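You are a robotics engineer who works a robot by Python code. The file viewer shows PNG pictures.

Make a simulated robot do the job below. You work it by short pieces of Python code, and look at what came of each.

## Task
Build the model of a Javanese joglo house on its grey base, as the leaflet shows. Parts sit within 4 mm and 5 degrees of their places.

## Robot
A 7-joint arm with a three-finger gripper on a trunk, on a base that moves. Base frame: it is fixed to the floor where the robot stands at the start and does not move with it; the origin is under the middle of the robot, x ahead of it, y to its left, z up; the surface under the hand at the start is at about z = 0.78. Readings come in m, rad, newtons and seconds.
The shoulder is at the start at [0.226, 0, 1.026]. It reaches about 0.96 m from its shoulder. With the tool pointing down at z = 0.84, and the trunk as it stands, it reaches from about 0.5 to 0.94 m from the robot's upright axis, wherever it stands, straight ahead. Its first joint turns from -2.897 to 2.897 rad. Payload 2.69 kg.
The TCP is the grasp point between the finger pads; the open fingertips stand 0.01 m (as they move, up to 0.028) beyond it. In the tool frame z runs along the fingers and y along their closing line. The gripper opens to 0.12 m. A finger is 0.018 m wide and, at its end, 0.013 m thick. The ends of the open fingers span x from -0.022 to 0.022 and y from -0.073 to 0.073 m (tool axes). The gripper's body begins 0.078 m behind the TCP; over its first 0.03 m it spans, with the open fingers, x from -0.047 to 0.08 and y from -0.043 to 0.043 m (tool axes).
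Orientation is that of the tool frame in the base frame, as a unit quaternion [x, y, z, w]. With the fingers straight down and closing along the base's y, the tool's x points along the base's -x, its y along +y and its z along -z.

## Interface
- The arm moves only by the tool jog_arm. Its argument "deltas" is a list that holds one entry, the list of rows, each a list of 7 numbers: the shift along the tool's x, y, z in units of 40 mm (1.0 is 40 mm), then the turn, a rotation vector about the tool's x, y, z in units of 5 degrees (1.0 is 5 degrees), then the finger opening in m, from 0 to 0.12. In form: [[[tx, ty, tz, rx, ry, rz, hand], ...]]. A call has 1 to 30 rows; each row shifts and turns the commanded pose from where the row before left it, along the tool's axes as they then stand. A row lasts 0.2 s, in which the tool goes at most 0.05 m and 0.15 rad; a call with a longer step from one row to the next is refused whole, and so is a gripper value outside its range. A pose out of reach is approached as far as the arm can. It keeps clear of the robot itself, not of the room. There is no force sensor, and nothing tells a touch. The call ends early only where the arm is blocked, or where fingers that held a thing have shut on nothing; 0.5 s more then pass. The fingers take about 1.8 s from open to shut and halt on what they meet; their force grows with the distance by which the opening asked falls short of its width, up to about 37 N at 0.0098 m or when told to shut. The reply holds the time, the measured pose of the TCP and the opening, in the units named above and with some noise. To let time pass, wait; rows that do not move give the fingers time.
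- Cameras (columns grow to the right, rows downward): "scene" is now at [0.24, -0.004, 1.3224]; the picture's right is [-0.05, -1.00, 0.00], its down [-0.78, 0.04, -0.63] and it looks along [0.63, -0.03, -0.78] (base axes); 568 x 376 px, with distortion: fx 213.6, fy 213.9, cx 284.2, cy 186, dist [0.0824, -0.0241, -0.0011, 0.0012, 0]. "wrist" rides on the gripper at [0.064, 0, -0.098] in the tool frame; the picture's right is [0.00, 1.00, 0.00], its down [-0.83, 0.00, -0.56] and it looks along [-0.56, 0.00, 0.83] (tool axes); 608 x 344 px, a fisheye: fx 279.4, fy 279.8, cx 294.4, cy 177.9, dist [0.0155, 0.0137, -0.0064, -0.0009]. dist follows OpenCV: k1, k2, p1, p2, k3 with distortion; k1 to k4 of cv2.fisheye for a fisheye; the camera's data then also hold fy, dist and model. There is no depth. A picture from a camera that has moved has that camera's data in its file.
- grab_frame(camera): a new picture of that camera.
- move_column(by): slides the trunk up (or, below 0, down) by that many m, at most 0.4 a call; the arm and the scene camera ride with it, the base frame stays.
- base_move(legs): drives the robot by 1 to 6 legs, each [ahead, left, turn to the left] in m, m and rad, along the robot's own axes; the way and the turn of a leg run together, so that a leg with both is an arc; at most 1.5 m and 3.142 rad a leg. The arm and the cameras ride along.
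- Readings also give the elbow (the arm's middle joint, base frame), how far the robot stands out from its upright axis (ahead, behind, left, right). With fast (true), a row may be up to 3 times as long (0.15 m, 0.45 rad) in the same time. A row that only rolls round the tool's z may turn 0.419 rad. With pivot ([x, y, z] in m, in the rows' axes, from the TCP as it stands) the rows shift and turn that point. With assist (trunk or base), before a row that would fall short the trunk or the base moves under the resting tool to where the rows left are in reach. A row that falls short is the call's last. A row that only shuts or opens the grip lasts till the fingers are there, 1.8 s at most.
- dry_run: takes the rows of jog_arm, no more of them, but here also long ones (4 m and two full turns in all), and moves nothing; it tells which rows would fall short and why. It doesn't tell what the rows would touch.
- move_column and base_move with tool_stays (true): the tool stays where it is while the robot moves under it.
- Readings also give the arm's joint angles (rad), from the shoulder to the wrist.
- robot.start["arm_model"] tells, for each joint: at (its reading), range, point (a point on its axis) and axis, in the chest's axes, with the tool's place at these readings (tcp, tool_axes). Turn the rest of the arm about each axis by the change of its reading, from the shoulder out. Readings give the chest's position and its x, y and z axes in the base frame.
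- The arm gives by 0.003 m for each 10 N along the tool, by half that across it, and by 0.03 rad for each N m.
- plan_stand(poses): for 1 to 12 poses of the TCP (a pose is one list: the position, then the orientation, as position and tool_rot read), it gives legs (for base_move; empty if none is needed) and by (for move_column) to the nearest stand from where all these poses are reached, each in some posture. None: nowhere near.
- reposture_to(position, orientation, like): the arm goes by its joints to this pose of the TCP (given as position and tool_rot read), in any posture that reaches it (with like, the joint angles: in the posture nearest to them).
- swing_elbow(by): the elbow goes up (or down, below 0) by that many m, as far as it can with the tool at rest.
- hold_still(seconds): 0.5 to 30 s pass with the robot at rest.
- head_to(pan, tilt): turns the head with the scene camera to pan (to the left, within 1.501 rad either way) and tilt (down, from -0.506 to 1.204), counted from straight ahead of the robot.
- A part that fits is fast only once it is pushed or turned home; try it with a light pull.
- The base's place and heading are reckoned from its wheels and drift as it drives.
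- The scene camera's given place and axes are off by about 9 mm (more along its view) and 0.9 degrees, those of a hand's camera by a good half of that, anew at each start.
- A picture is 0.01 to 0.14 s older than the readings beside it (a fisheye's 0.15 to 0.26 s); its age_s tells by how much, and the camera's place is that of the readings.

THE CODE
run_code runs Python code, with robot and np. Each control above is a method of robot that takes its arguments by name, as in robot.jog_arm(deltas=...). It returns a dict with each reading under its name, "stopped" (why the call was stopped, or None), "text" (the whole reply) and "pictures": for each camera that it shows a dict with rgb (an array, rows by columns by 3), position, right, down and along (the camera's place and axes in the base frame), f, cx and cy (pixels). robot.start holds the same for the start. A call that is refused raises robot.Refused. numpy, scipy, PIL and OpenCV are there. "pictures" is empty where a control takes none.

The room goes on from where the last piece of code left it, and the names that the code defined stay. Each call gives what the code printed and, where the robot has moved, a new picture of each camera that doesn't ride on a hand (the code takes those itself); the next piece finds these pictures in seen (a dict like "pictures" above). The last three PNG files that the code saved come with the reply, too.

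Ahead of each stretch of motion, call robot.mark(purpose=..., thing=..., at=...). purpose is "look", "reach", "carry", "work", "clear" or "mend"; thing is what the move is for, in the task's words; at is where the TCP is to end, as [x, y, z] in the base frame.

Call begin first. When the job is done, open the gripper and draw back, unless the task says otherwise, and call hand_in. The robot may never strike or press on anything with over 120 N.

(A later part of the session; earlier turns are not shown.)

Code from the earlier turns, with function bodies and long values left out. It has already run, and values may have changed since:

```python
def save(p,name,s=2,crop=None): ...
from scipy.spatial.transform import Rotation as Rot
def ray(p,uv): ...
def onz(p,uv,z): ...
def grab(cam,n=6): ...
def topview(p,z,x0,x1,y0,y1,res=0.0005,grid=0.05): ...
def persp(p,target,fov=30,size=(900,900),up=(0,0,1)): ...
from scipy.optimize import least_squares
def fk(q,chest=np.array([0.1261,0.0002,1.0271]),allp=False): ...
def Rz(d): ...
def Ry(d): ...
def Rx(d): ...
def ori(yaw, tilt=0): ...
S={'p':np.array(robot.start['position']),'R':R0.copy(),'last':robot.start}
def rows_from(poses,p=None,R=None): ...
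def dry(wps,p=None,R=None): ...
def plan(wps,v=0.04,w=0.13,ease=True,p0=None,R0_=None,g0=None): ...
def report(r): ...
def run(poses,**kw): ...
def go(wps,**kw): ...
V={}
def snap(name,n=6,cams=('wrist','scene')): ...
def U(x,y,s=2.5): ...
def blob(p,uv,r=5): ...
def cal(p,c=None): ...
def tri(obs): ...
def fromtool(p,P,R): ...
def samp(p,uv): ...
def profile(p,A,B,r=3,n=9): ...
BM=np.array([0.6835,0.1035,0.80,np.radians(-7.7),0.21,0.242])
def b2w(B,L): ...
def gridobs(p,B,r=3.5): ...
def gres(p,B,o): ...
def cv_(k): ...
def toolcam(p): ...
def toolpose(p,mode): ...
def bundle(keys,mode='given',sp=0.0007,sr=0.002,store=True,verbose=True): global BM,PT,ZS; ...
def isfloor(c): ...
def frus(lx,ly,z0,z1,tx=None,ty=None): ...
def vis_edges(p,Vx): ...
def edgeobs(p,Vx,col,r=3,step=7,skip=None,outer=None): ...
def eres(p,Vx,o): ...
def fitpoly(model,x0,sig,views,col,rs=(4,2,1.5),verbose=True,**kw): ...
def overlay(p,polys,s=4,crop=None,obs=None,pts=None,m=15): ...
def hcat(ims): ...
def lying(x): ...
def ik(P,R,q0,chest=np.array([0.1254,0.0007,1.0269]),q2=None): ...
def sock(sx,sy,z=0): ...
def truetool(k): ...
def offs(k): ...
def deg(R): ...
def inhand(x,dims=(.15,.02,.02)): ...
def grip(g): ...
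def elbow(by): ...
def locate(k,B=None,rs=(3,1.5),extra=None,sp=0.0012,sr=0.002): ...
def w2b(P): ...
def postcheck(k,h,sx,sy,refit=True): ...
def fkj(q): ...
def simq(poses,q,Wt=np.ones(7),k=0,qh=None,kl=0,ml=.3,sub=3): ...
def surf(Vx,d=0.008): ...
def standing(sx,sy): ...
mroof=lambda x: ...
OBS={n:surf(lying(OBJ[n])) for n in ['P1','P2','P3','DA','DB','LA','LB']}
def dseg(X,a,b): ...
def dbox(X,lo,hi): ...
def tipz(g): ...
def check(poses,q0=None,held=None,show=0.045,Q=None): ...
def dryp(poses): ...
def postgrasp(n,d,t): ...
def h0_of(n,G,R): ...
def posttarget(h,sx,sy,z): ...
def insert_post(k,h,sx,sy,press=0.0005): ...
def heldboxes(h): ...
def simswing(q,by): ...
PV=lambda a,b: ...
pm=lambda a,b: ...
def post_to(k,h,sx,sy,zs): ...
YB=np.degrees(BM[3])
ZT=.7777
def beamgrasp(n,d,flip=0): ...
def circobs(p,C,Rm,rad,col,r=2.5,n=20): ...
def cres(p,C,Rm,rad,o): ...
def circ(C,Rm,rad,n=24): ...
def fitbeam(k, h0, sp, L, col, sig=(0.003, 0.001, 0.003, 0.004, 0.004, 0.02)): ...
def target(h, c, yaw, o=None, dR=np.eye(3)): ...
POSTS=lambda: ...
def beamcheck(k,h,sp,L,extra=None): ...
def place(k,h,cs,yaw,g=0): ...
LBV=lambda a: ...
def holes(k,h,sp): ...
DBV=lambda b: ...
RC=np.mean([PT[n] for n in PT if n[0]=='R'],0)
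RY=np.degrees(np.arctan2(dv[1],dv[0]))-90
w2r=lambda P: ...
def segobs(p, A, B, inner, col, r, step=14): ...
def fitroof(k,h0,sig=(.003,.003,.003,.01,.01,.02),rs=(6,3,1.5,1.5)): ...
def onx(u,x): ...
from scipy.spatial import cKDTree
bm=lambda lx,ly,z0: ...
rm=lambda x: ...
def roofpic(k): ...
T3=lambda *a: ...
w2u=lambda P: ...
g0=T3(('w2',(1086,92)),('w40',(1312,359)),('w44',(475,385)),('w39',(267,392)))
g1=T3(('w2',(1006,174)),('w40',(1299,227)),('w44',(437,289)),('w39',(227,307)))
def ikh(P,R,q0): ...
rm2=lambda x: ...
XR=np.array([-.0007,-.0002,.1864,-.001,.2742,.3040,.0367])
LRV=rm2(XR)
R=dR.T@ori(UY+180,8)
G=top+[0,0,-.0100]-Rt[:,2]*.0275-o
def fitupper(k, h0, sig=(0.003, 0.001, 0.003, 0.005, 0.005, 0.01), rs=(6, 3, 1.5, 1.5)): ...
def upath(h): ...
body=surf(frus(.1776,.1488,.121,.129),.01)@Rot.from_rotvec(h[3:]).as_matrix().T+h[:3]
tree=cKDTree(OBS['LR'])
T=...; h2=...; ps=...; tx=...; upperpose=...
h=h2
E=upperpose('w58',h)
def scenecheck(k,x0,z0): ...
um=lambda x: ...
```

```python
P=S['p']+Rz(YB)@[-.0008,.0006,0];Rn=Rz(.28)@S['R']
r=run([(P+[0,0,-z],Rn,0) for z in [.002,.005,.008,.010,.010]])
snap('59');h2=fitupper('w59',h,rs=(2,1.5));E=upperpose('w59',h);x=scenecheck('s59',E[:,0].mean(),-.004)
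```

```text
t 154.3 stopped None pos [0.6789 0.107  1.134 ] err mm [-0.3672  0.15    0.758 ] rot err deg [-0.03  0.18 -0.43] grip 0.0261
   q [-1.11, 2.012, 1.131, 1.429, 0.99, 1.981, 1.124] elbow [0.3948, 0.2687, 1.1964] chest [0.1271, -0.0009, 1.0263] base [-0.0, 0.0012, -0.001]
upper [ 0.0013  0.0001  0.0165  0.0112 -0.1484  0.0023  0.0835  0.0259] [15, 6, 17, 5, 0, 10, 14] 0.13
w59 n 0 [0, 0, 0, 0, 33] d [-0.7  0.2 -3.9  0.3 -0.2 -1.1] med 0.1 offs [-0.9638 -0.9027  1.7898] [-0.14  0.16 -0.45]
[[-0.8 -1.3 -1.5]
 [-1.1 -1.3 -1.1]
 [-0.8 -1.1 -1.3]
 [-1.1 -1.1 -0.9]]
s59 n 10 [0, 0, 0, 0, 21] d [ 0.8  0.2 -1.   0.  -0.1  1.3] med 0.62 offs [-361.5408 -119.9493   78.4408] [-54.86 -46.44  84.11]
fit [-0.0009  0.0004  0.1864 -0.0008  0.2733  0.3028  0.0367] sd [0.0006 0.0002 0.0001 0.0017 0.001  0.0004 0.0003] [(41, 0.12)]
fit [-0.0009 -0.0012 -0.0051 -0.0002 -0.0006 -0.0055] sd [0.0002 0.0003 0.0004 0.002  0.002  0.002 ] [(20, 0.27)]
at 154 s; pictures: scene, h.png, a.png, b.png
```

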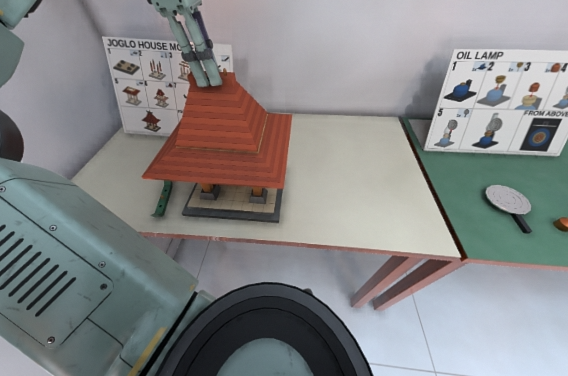

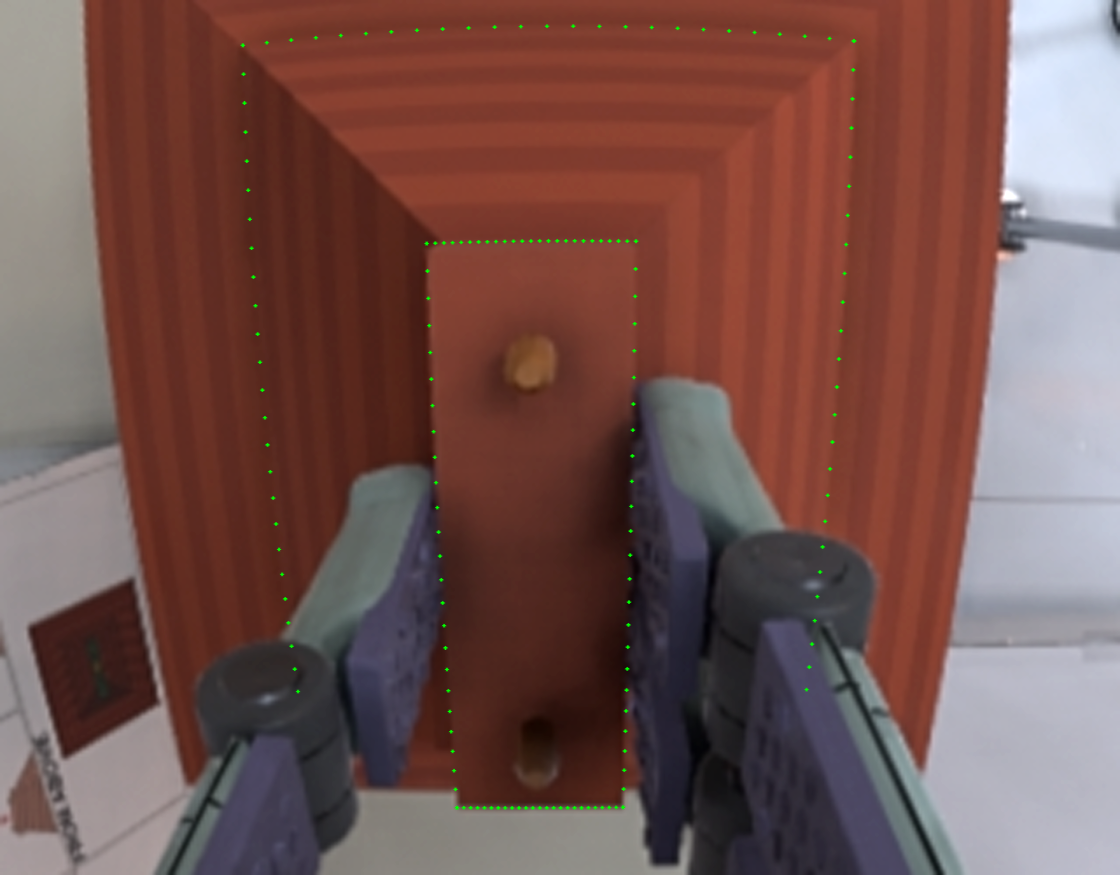

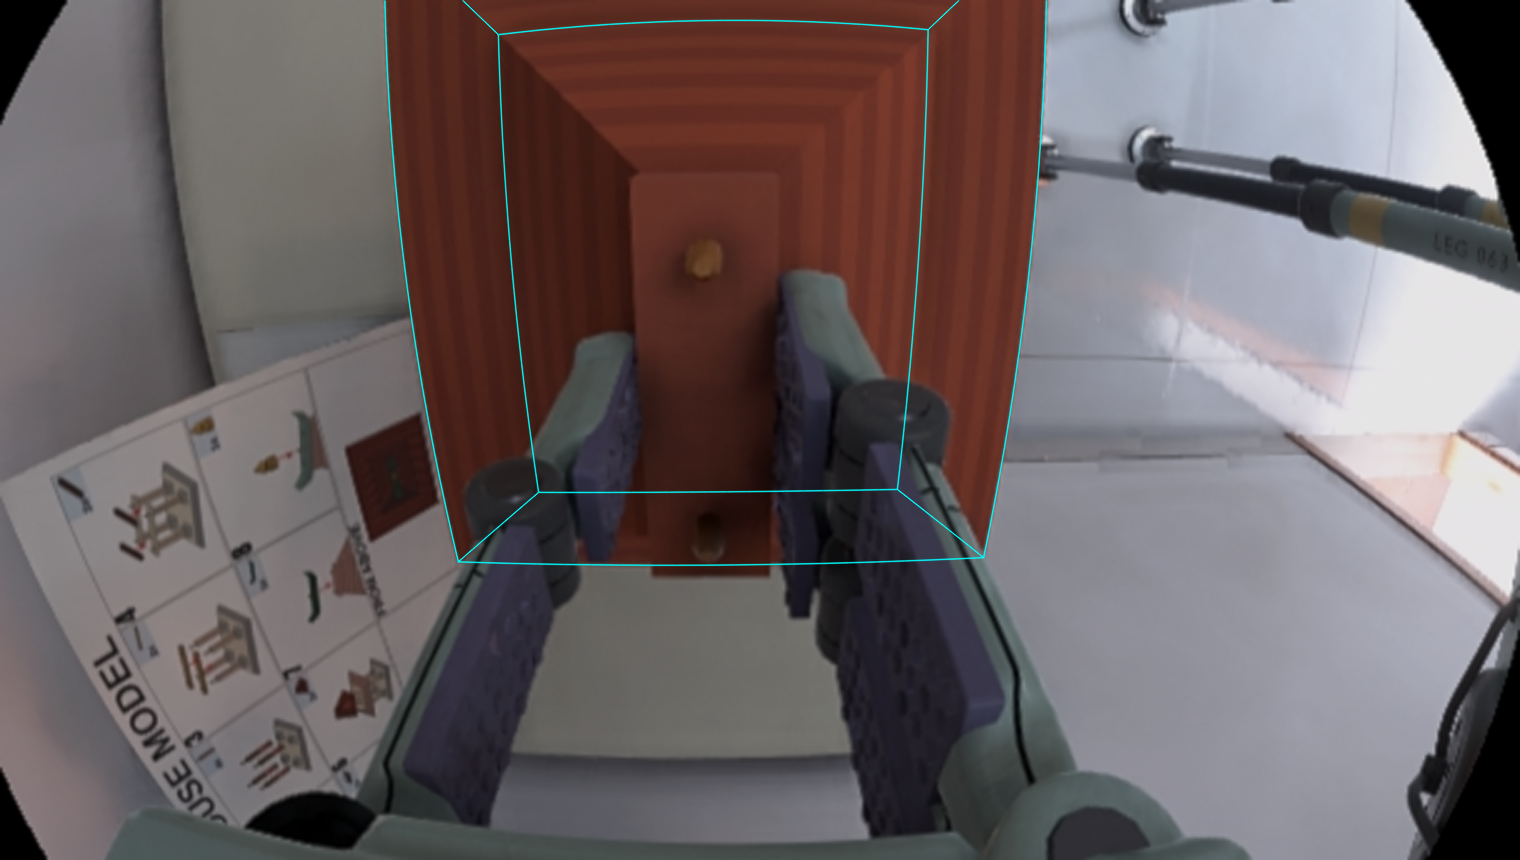

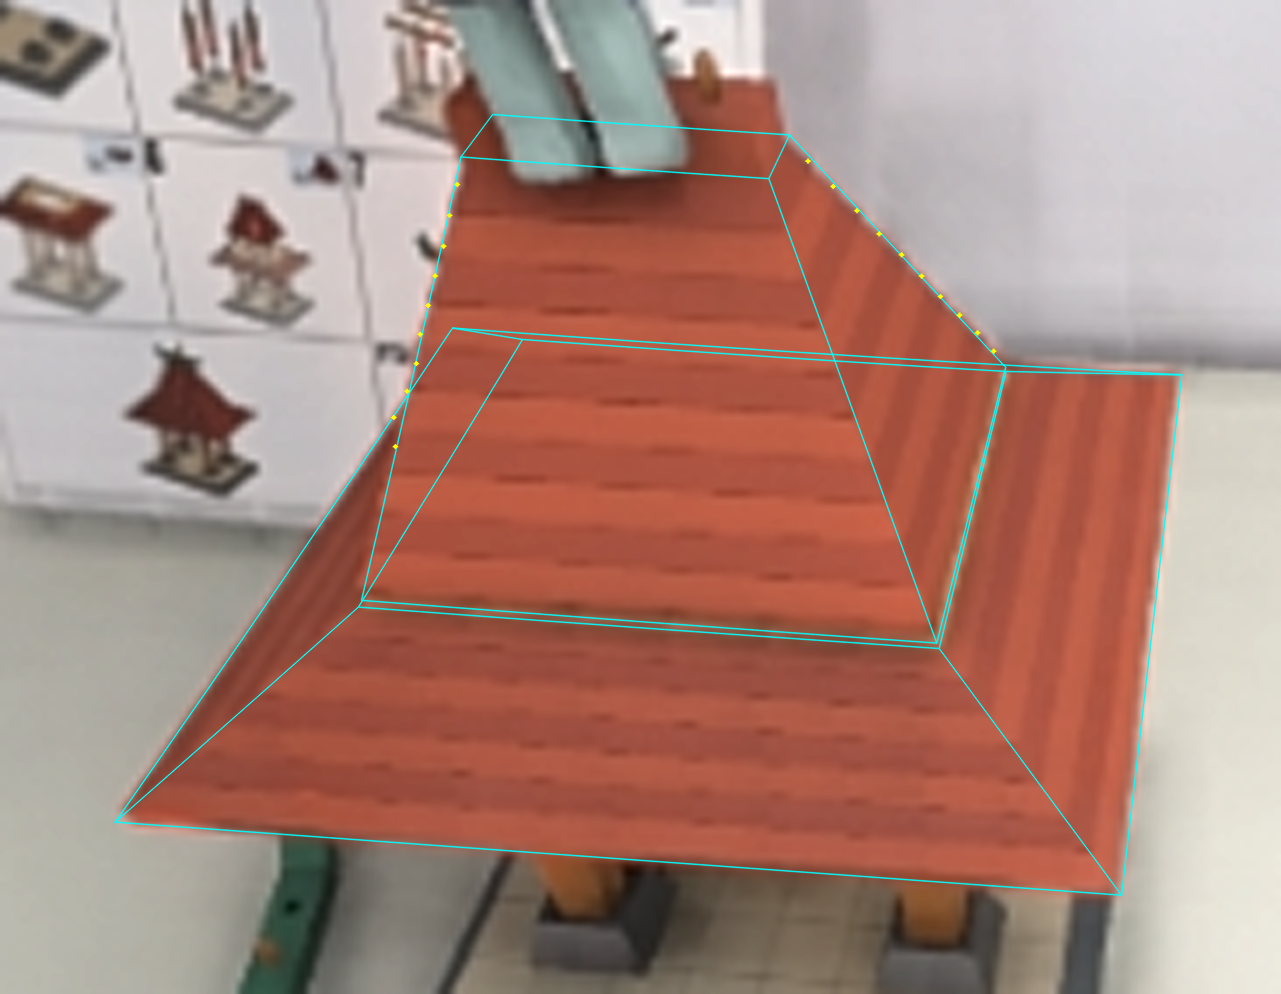

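```python
P=S['p']+Rz(YB)@[.0007,.001,0]
robot.mark(purpose='work',thing='press the upper roof home',at=list(P-[0,0,.006]))
r=run([(P+[0,0,-z],S['R'],0) for z in [.002,.004,.006,.006,.006]])
snap('60');h2=fitupper('w60',h,rs=(2,1.5));E=upperpose('w60',h);x=scenecheck('s60',E[:,0].mean(),-.007)
save(V['s60'],'c.png',7,(130,50,305,205))
```

```text
t 155.4 stopped None pos [0.6803 0.109  1.1318] err mm [0.2034 1.2545 4.558 ] rot err deg [ 0.27 -0.18 -0.57] grip 0.0261
   q [-1.112, 2.009, 1.133, 1.436, 0.998, 1.976, 1.127] elbow [0.398, 0.2711, 1.1911] chest [0.1265, -0.0011, 1.0265] base [-0.0, 0.0012, -0.001]
upper [ 0.0011  0.0001  0.0166  0.0117 -0.1508  0.0012  0.0837  0.0259] [15, 6, 17, 5, 13, 19, 14] 0.11
w60 n 0 [0, 0, 0, 0, 33] d [-0.2 -1.1 -2.9  0.   0.3 -1.4] med 0.23 offs [-2.6948 -2.0908  4.8665] [ 0.19 -0.18 -0.53]
[[-0.8 -0.8 -3.8]
 [-1.3 -0.8 -4.2]
 [-0.8 -0.5 -4. ]
 [-1.3 -0.5 -4.5]]
s60 n 8 [0, 0, 0, 0, 18] d [ 0.3  0.3  0.3 -0.2  0.3  0.9] med 0.61 offs [-362.4327 -120.6789   83.7551] [-54.9  -46.45  84.1 ]
fit [-0.0012  0.0014  0.1864 -0.002   0.2731  0.3018  0.0367] sd [0.0006 0.0002 0.0001 0.0017 0.0011 0.0004 0.0003] [(42, 0.13)]
fit [-0.0011  0.0008 -0.0084 -0.0001 -0.0005 -0.0056] sd [0.0002 0.0003 0.0003 0.002  0.002  0.002 ] [(20, 0.24)]
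at 155 s; pictures: scene, a.png, b.png, c.png
```

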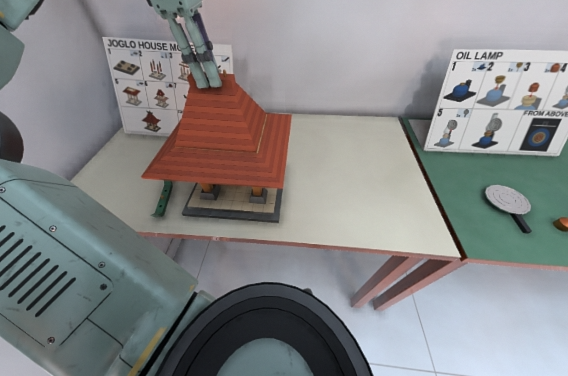

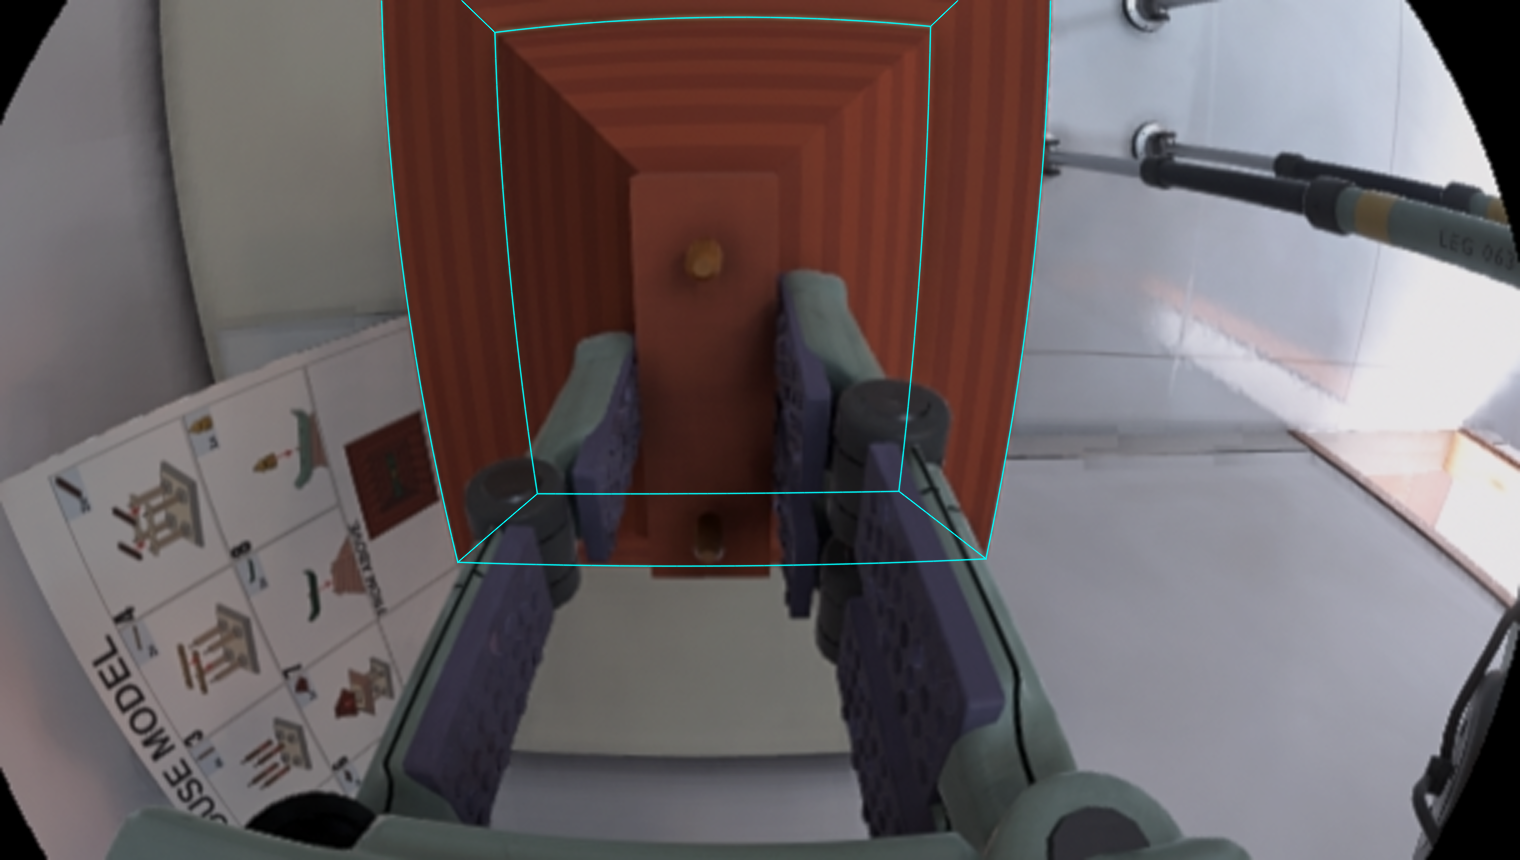

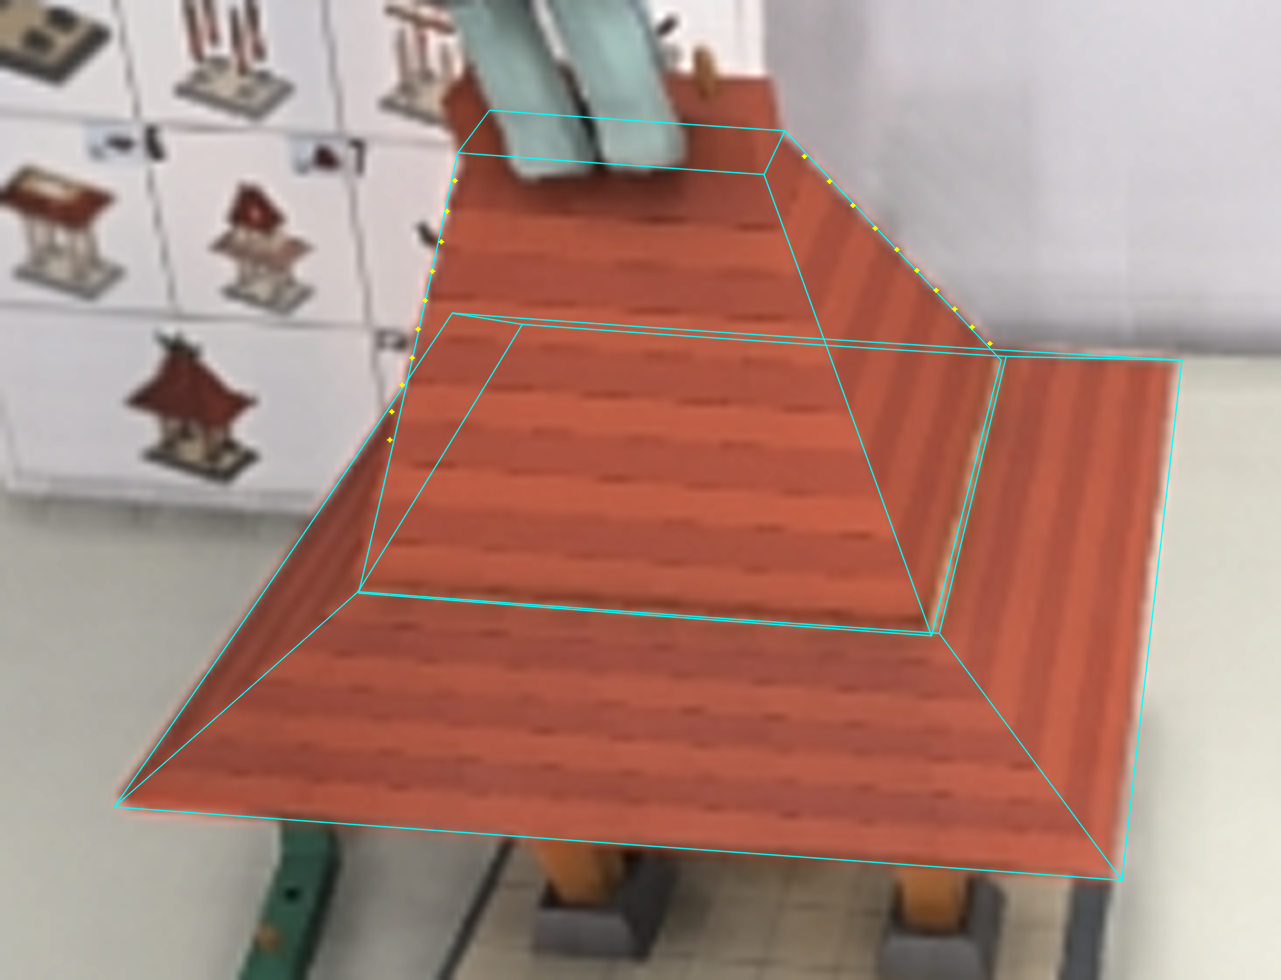

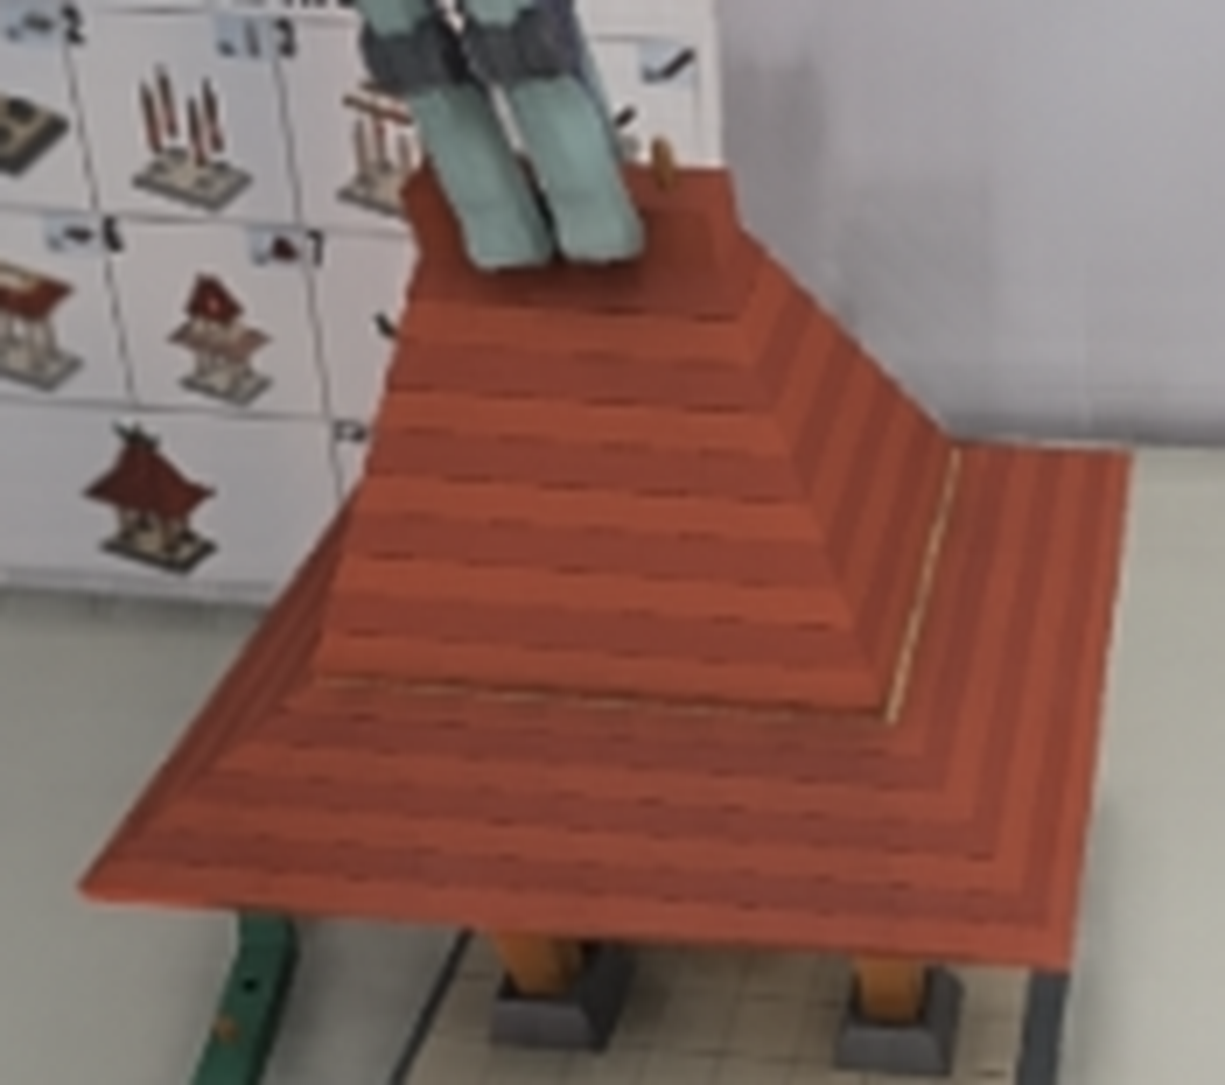

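```python
ims=[]
for k in ['33','44','36']:
    Pt,Rt=truetool('w'+k);B1=frus(.094,.09,-.14,-.078)@Rt.T+Pt;B2=(frus(.055,.05,-.16,-.085)+[.0675,0,0])@Rt.T+Pt
    pts=np.vstack([circ(Pt+Rt[:,2]*z,Rt,.05,30) for z in[-.15,-.19]])
    ims.append(overlay(cv_('s'+k),[B1,B2],5,pts=pts,m=25))
save(hcat(ims),'a.png',1)
UV=um([0,0,-.008,0,0,0]);RBV=b2w(BM,frus(.026,.0834,.105,.122)+XR[:3])
OBS['UR']=np.vstack([surf(UV),surf(RBV),b2w(BM,XR[:3]+[[0,.028,.133],[0,-.028,.133]])])
GC=(g0+g1)/2;GY=np.degrees(np.arctan2(*(g1-g0)[1::-1]));print(GC,GY)
for roll in [0,5]:
    Rg=Rx(-roll)@ori(GY+180,7);G=np.r_[GC[:2],ZT+.0053]-Rg[:,2]*.0275;print(G,Rg[:,2])
    P=S['p']+[0,0,.0045]
    ps=plan([(P+[0,.006,.036],S['R'],.042),((.67,.26,1.14),ori(115,8),.04),((.64,.37,.99),Rx(-roll)@ori(160,7),.036),(G+[-.005,.025,.06],Rg,.036),(G,Rg,.036,.02)],p0=P,g0=.042);q=check(ps);dryp(ps)
```

```text
[0.6342 0.3175 0.7901] 2.637003784403272
[0.6309 0.3174 0.8103] [ 0.1217  0.0056 -0.9925]
19 rows; qend [-1.61  1.81  1.71  1.84  1.41  1.26 -0.25] margin [1.22 0.05 0.85 0.72 1.46 0.02 1.84] elbow [0.248 0.352 1.108]
    {'base-fing': (0.044, 18), 'green-fing': (0.0, 16), 'table-fing': (0.004, 18), 'LR-fore': (0.041, 18), 'LR-wrist': (0.001, 18), 'LR-body': (0.007, 17), 'LR-cam': (0.034, 18), 'LR-fing': (0.036, 14), 'UR-fing': (0.016, 0)}
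every row is in reach
[0.6309 0.3197 0.8102] [ 0.1217 -0.0809 -0.9893]
19 rows; qend [-1.62  1.78  1.7   1.79  1.33  1.27 -0.18] margin [1.22 0.05 0.86 0.78 1.54 0.02 1.84] elbow [0.245 0.355 1.097]
    {'green-fing': (0.0, 16), 'table-fing': (0.003, 18), 'LR-wrist': (0.016, 18), 'LR-body': (0.015, 18), 'LR-fing': (0.044, 14), 'UR-fing': (0.016, 0)}
every row is in reach
at 155 s; pictures: scene
```

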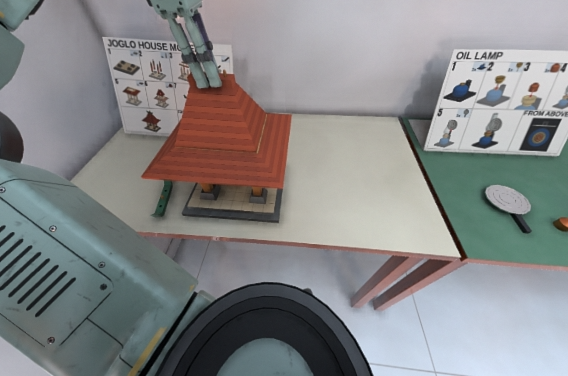

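View /workdir/runs/start0/a.png

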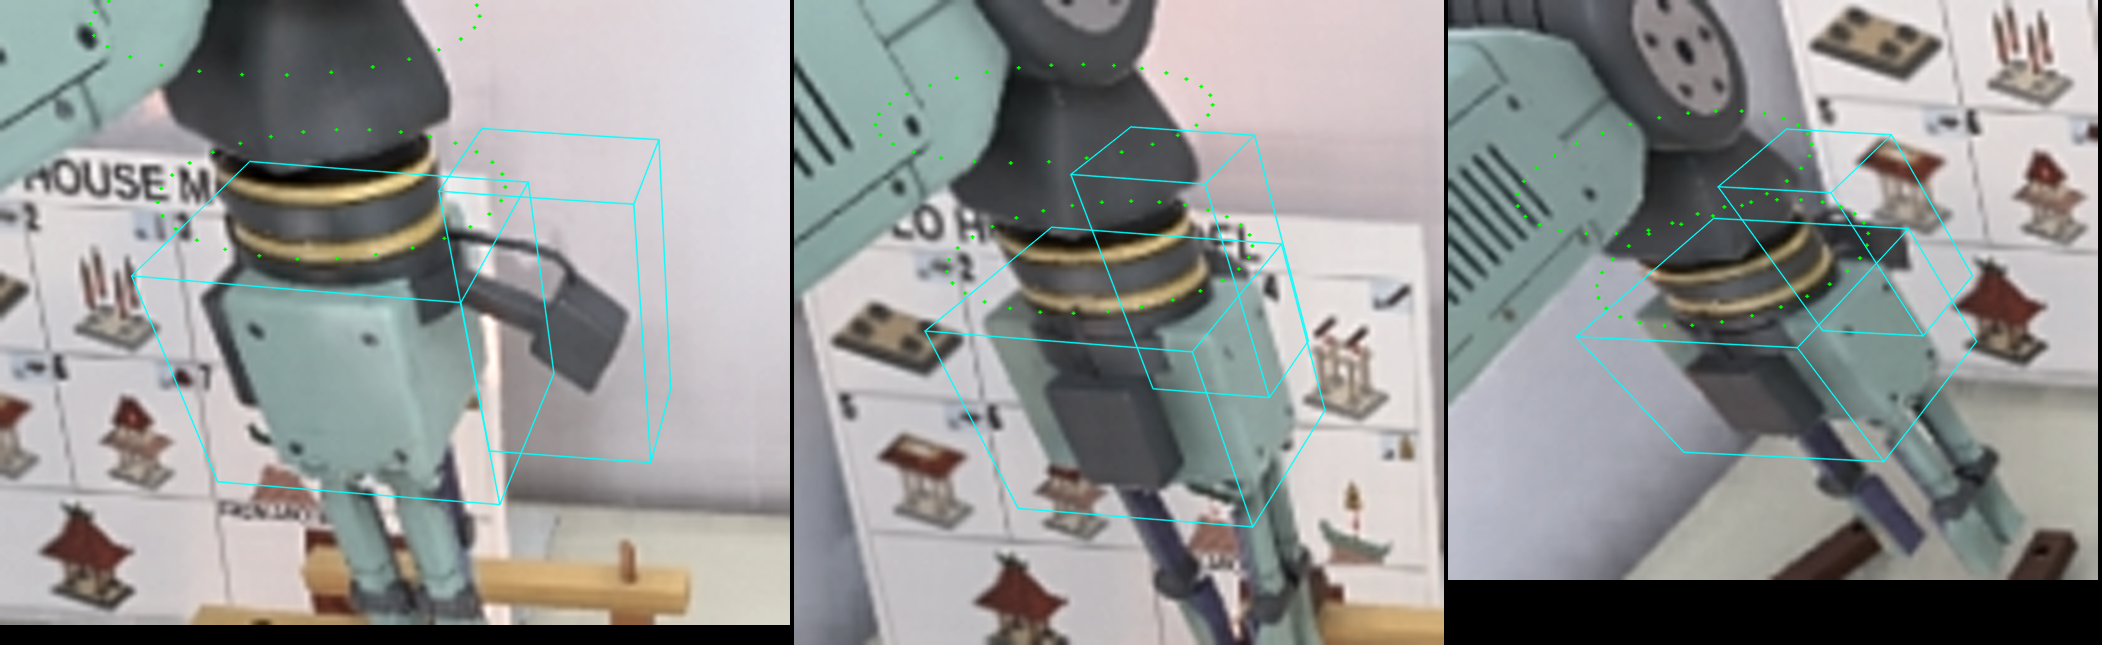

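```python
OBS['green']=np.vstack([surf(lying([*GC[:2],ZT,np.radians(GY),.12,.018,.012]),.004),GC+[[0,0,.006],[0,0,.012]]])
Rg=Rx(-5.5)@ori(GY+180,7);OFF=np.array([0,.001,-.0015])
gp=lambda:np.r_[GC[:2],ZT+.0048]+Rz(GY)@[-.011,0,0]-Rg[:,2]*.0275-OFF
G=gp()
P=S['p']+[0,-.0008,.0045]
ps=plan([(P+[0,.006,.036],S['R'],.042),((.67,.26,1.14),ori(115,8),.04),((.63,.375,.99),Rx(-5.5)@ori(160,7),.036),(G+[-.004,.014,.05],Rg,.036)],p0=P,g0=.042);q=check(ps)
fin=plan([(G+[-.002,.003,.024],Rg,.036),(G,Rg,.036,.012)],p0=ps[-1][0],R0_=Rg,g0=.036,ease=False);check(fin,q)
tx=dry(ps+fin)['text'];print(tx)
if tx=='every row is in reach':
    robot.mark(purpose='clear',thing='upper roof',at=list(P))
    r=run([(P,S['R'],0),(P,S['R'],0),(P,S['R'],.042)])
    snap('61')
    robot.mark(purpose='reach',thing='green ridge',at=list(G))
    r=run(ps+[ps[-1]]);snap('62')
def fitgreen(k,h0,sig=(.003,.003,.003,.01,.01,.02),rs=(8,4,2,1.5),W=None):
    p=toolcam(V[k]);x=np.r_[h0,.0033,W or .018];x0=x.copy();sg=np.r_[sig,.0004,.0002 if W else .001]
    Rm=lambda x:Rot.from_rotvec(x[3:6]).as_matrix();box=lambda x:frus(.088,x[7],0,.012)@Rm(x).T+x[:3];hc=lambda x,s:x[:3]+Rm(x)@[s*.028,0,0]
    for r in rs:
        O=edgeobs(p,box(x),'green',r,step=9,skip=lambda c,M,e:e not in[(0,1),(2,3),(4,5),(6,7)]);C=[circobs(p,hc(x,s),Rm(x),x[6],'green',min(r,5)) for s in(1,-1)]
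        f=lambda x:np.r_[eres(p,box(x),O)/.4,np.concatenate([cres(p,hc(x,s),Rm(x),x[6],o)/.25 for s,o in zip((1,-1),C)]),np.tile((x-x0)/sg/3,9)]
        s=least_squares(f,x,x_scale=.001,loss='soft_l1',f_scale=1.5);x=s.x
    print('green',x,len(O),[len(c) for c in C],[np.median(abs(cres(p,hc(x,s),Rm(x),x[6],o))).round(2) for s,o in zip((1,-1),C)])
    save(overlay(p,[box(x)],3.5,crop=(160,0,420,300),pts=np.vstack([circ(hc(x,s),Rm(x),x[6]) for s in(1,-1)])),'h.png',1)
    return x[:6]
Pt,Rt=truetool('w62');h0=np.r_[Rt.T@(GC-Pt),Rot.from_matrix(Rt.T@ori(GY+180)).as_rotvec()];print(h0,offs('w62')[0])
h=fitgreen('w62',h0)
x=scenecheck('s62',-.001,-.008)
```

```text
16 rows; qend [-1.67  1.83  1.62  1.77  1.24  1.35 -0.12] margin [1.19 0.05 0.95 0.79 1.62 0.02 1.84] elbow [0.226 0.35  1.119]
    {'green-fing': (0.037, 15), 'LR-wrist': (0.034, 15), 'LR-body': (0.022, 15), 'LR-fing': (0.034, 15), 'UR-fing': (0.016, 0)}
3 rows; qend [-1.65  1.78  1.69  1.82  1.32  1.27 -0.18] margin [1.21 0.36 0.87 0.75 1.54 0.71 2.83] elbow [0.234 0.355 1.098]
    {'green-fing': (0.008, 2), 'table-fing': (0.003, 2), 'LR-wrist': (0.014, 1), 'LR-body': (0.012, 1)}
every row is in reach
t 156.5 stopped None pos [0.6812 0.1091 1.1307] err mm [ 1.1034  2.1545 -1.042 ] rot err deg [ 0.28 -0.02 -0.58] grip 0.0417
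   q [-1.11, 2.011, 1.133, 1.435, 0.997, 1.977, 1.126] elbow [0.3995, 0.2702, 1.1949] chest [0.127, -0.0009, 1.0263] base [-0.0, 0.0012, -0.001]
t 160.3 stopped None pos [0.617  0.3328 0.8609] err mm [ 1.0955  0.3322 -0.2841] rot err deg [ 0.31  0.08 -0.54] grip 0.0357
   q [-1.663, 1.749, 1.546, 1.765, 1.316, 1.431, -0.138] elbow [0.2293, 0.3568, 1.0901] chest [0.127, -0.0009, 1.0262] base [-0.0, 0.0012, -0.001]
[ 0.0078  0.0107  0.0727  0.0922 -0.1168 -0.0036] [ 0.0015  0.0016 -0.0011]
green [ 0.0081  0.0095  0.0714  0.069  -0.1146 -0.0019  0.0036  0.0193] 27 [20, 20] [np.float64(0.15), np.float64(0.17)]
s62 n 13 [0, 0, 0, 0, 22] d [ 0.7  0.1 -0.5 -0.1 -0.3  1.6] med 0.73 offs [-298.0207 -345.4729  350.1233] [  4.62 -66.24  -1.47]
fit [-0.001   0.0008  0.1864 -0.0007  0.2735  0.3027  0.0367] sd [0.0006 0.0002 0.0001 0.0016 0.0009 0.0004 0.0003] [(42, 0.12)]
fit [-0.001  -0.0002 -0.0075 -0.0002 -0.0005 -0.0055] sd [0.0002 0.0003 0.0003 0.002  0.002  0.002 ] [(19, 0.25)]
at 160 s; pictures: scene, h.png, b.png
```

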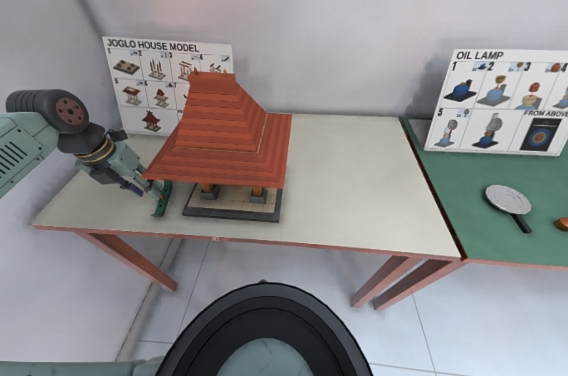

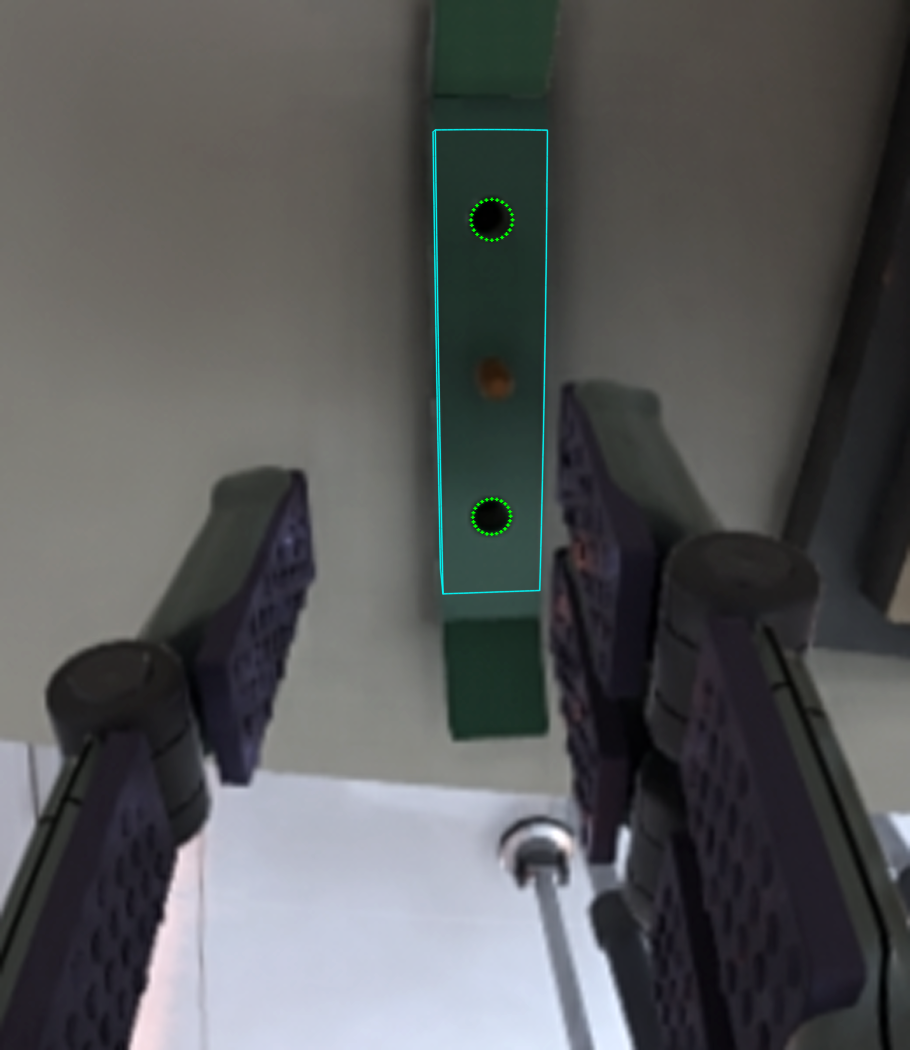

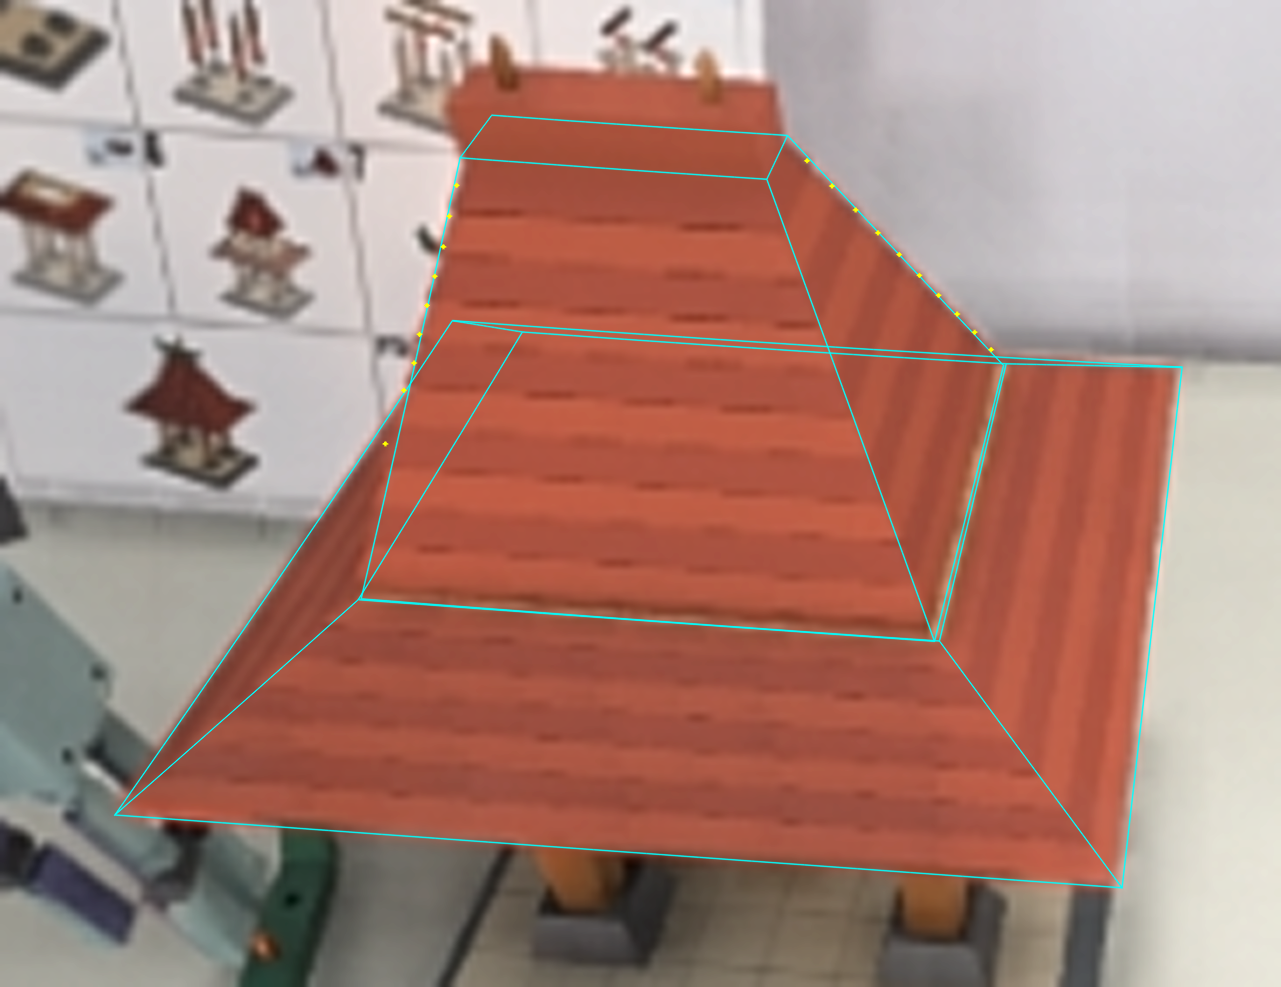

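```python
OFF=GC-(S['p']+S['R']@[h[0],h[1]+.0003,.072]);print(OFF);G=gp();del OBS['green']
r=run(plan([(G+[-.002,.003,.024],Rg,.036),(G,Rg,.036,.012)],ease=False)+[(G,Rg,.036),(G,Rg,0)])
snap('63',cams=('wrist',))
h0=np.r_[Rg.T@(GC-OFF-G),0,-.118,0];h0[1]=0;print(h0)
h=fitgreen('w63',h0,W=.0198)
OFF=np.array([-.001,.0005,-.001]);ZR=.1864+.1222
def gpath(h):
    T,Rb=target(h,[-.0015,-.0004,ZR+.011+.006+.012],90);tl=Rot.from_rotvec(h[3:]).as_matrix().T
    return T,plan([(G+[-.004,.025,.045],Rg,0),((.635,.375,.98),ori(165)@tl,0),((.67,.29,1.14),ori(118)@tl,0),(T+[.003,.05,.014],ori(YB+92)@tl,0),(T+[0,0,.008],Rb,0),(T,Rb,0,.007)])
T,ps=gpath(h);check(ps[:-2],held=[((-.06,-.01,-.005),(.08,.01,.038))]);print(T);dryp(ps)
```

```text
[ 0.0011  0.0008 -0.0018]
t 162.1 stopped None pos [0.6205 0.3222 0.8092] err mm [ 1.6963  3.5201 -2.2725] rot err deg [ 0.18  0.09 -0.21] grip 0.0206
   q [-1.651, 1.695, 1.625, 1.803, 1.393, 1.36, -0.182] elbow [0.2338, 0.358, 1.0692] chest [0.1268, -0.0009, 1.0262] base [-0.0, 0.0012, -0.001]
[ 0.0118  0.      0.0213  0.     -0.118   0.    ]
green [ 0.0125  0.0001  0.0196  0.0004 -0.1107 -0.0035  0.0036  0.0198] 30 [18, 13] [np.float64(0.24), np.float64(0.17)]
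17 rows; qend [-1.13  2.15  1.2   1.31  0.92  1.98  1.23] margin [ 1.19  0.01  0.97  0.77  1.5  -0.01  1.68] elbow [0.382 0.251 1.236]
    {'table-fing': (0.019, 0), 'table-held': (0.006, 0), 'LR-wrist': (0.024, 0), 'LR-body': (0.022, 0), 'UR-fing': (0.02, 16), 'UR-held': (0.008, 16)}
[0.6804 0.1166 1.1624]
every row is in reach
at 162 s; pictures: scene, h.png
```

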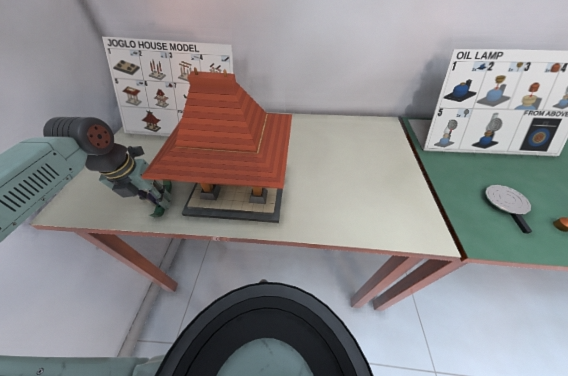

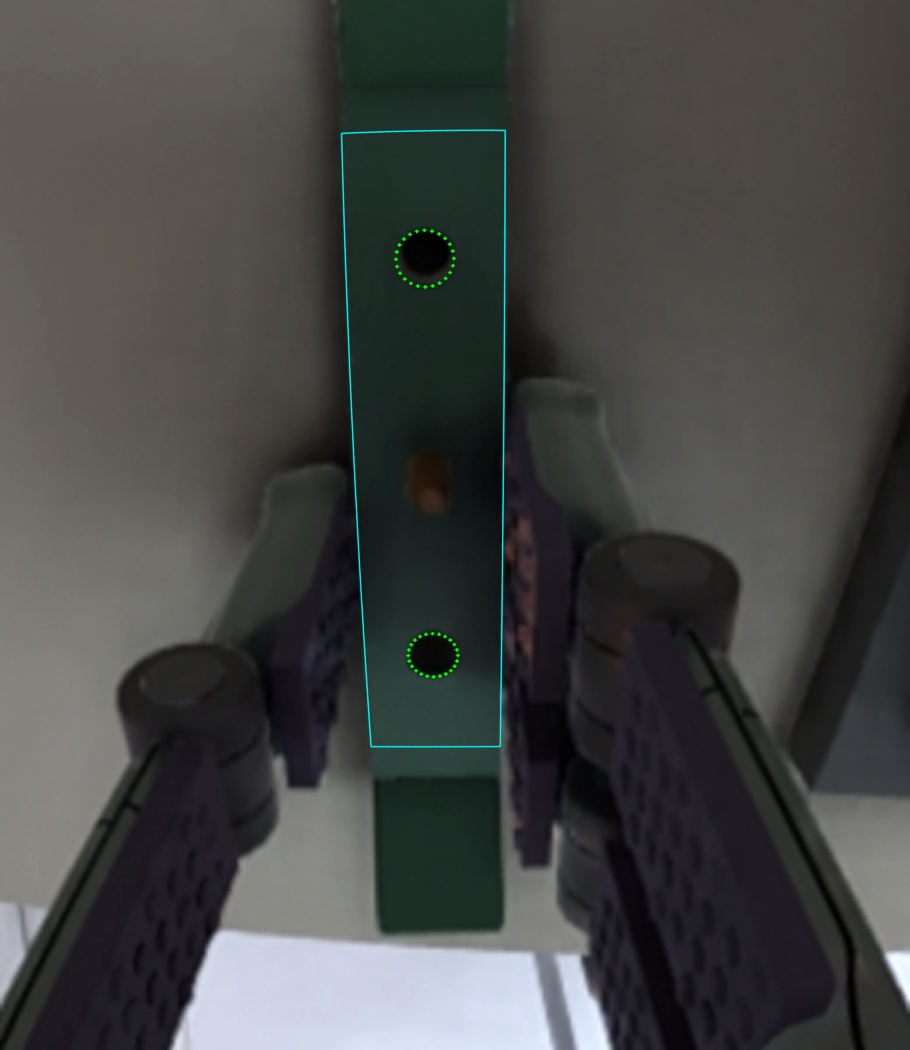

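```python
robot.mark(purpose='carry',thing='green ridge onto the upper roof',at=list(T-[0,0,.017]))
r=run(ps+[ps[-1]]*2);snap('64');h=fitgreen('w64',h,W=.0198,rs=(3,1.5))
def greenpose(k,h):
    locate(k,extra=[(LRV,'red')],rs=(4,2,1.5));P,R=truetool(k);Rh=R@Rot.from_rotvec(h[3:6]).as_matrix();c=P+R@h[:3]
    E=np.array([w2b(c+Rh@[s*.028,0,.012])-[0,-s*.028,ZR] for s in(1,-1)]);print((E*1000).round(1));return E
E=greenpose('w64',h)
def bright(p,g=.55): q=dict(p);q['rgb']=(255*(p['rgb']/255.)**g).astype(np.uint8);return q
save(bright(V['w64']),'a.png',7,(220,0,350,150))
save(V['s64'],'b.png',10,(160,30,270,110))
```

```text
t 166.4 stopped None pos [0.6805 0.116  1.1582] err mm [ 0.1189 -0.5656 -4.2211] rot err deg [ 0.17  0.02 -0.03] grip 0.0206
   q [-1.131, 2.138, 1.208, 1.363, 0.929, 1.953, 1.216] elbow [0.3814, 0.2549, 1.2316] chest [0.1267, 0.0012, 1.0262] base [-0.0, 0.0012, -0.001]
green [ 0.0126  0.0002  0.0189  0.0028 -0.0894  0.0018  0.0037  0.0197] 37 [20, 20] [np.float64(0.07), np.float64(0.25)]
w64 n 0 [0, 0, 0, 0, 29] d [ 0.9  0.1 -2.8  1.4  2.2 -3. ] med 0.27 offs [-1.0405 -1.1403 -2.1025] [ 0.04 -0.02  0.02]
[[-1.5 -2.3 17.2]
 [-1.2 -2.3 16.1]]
at 166 s; pictures: scene, h.png, a.png, b.png
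```

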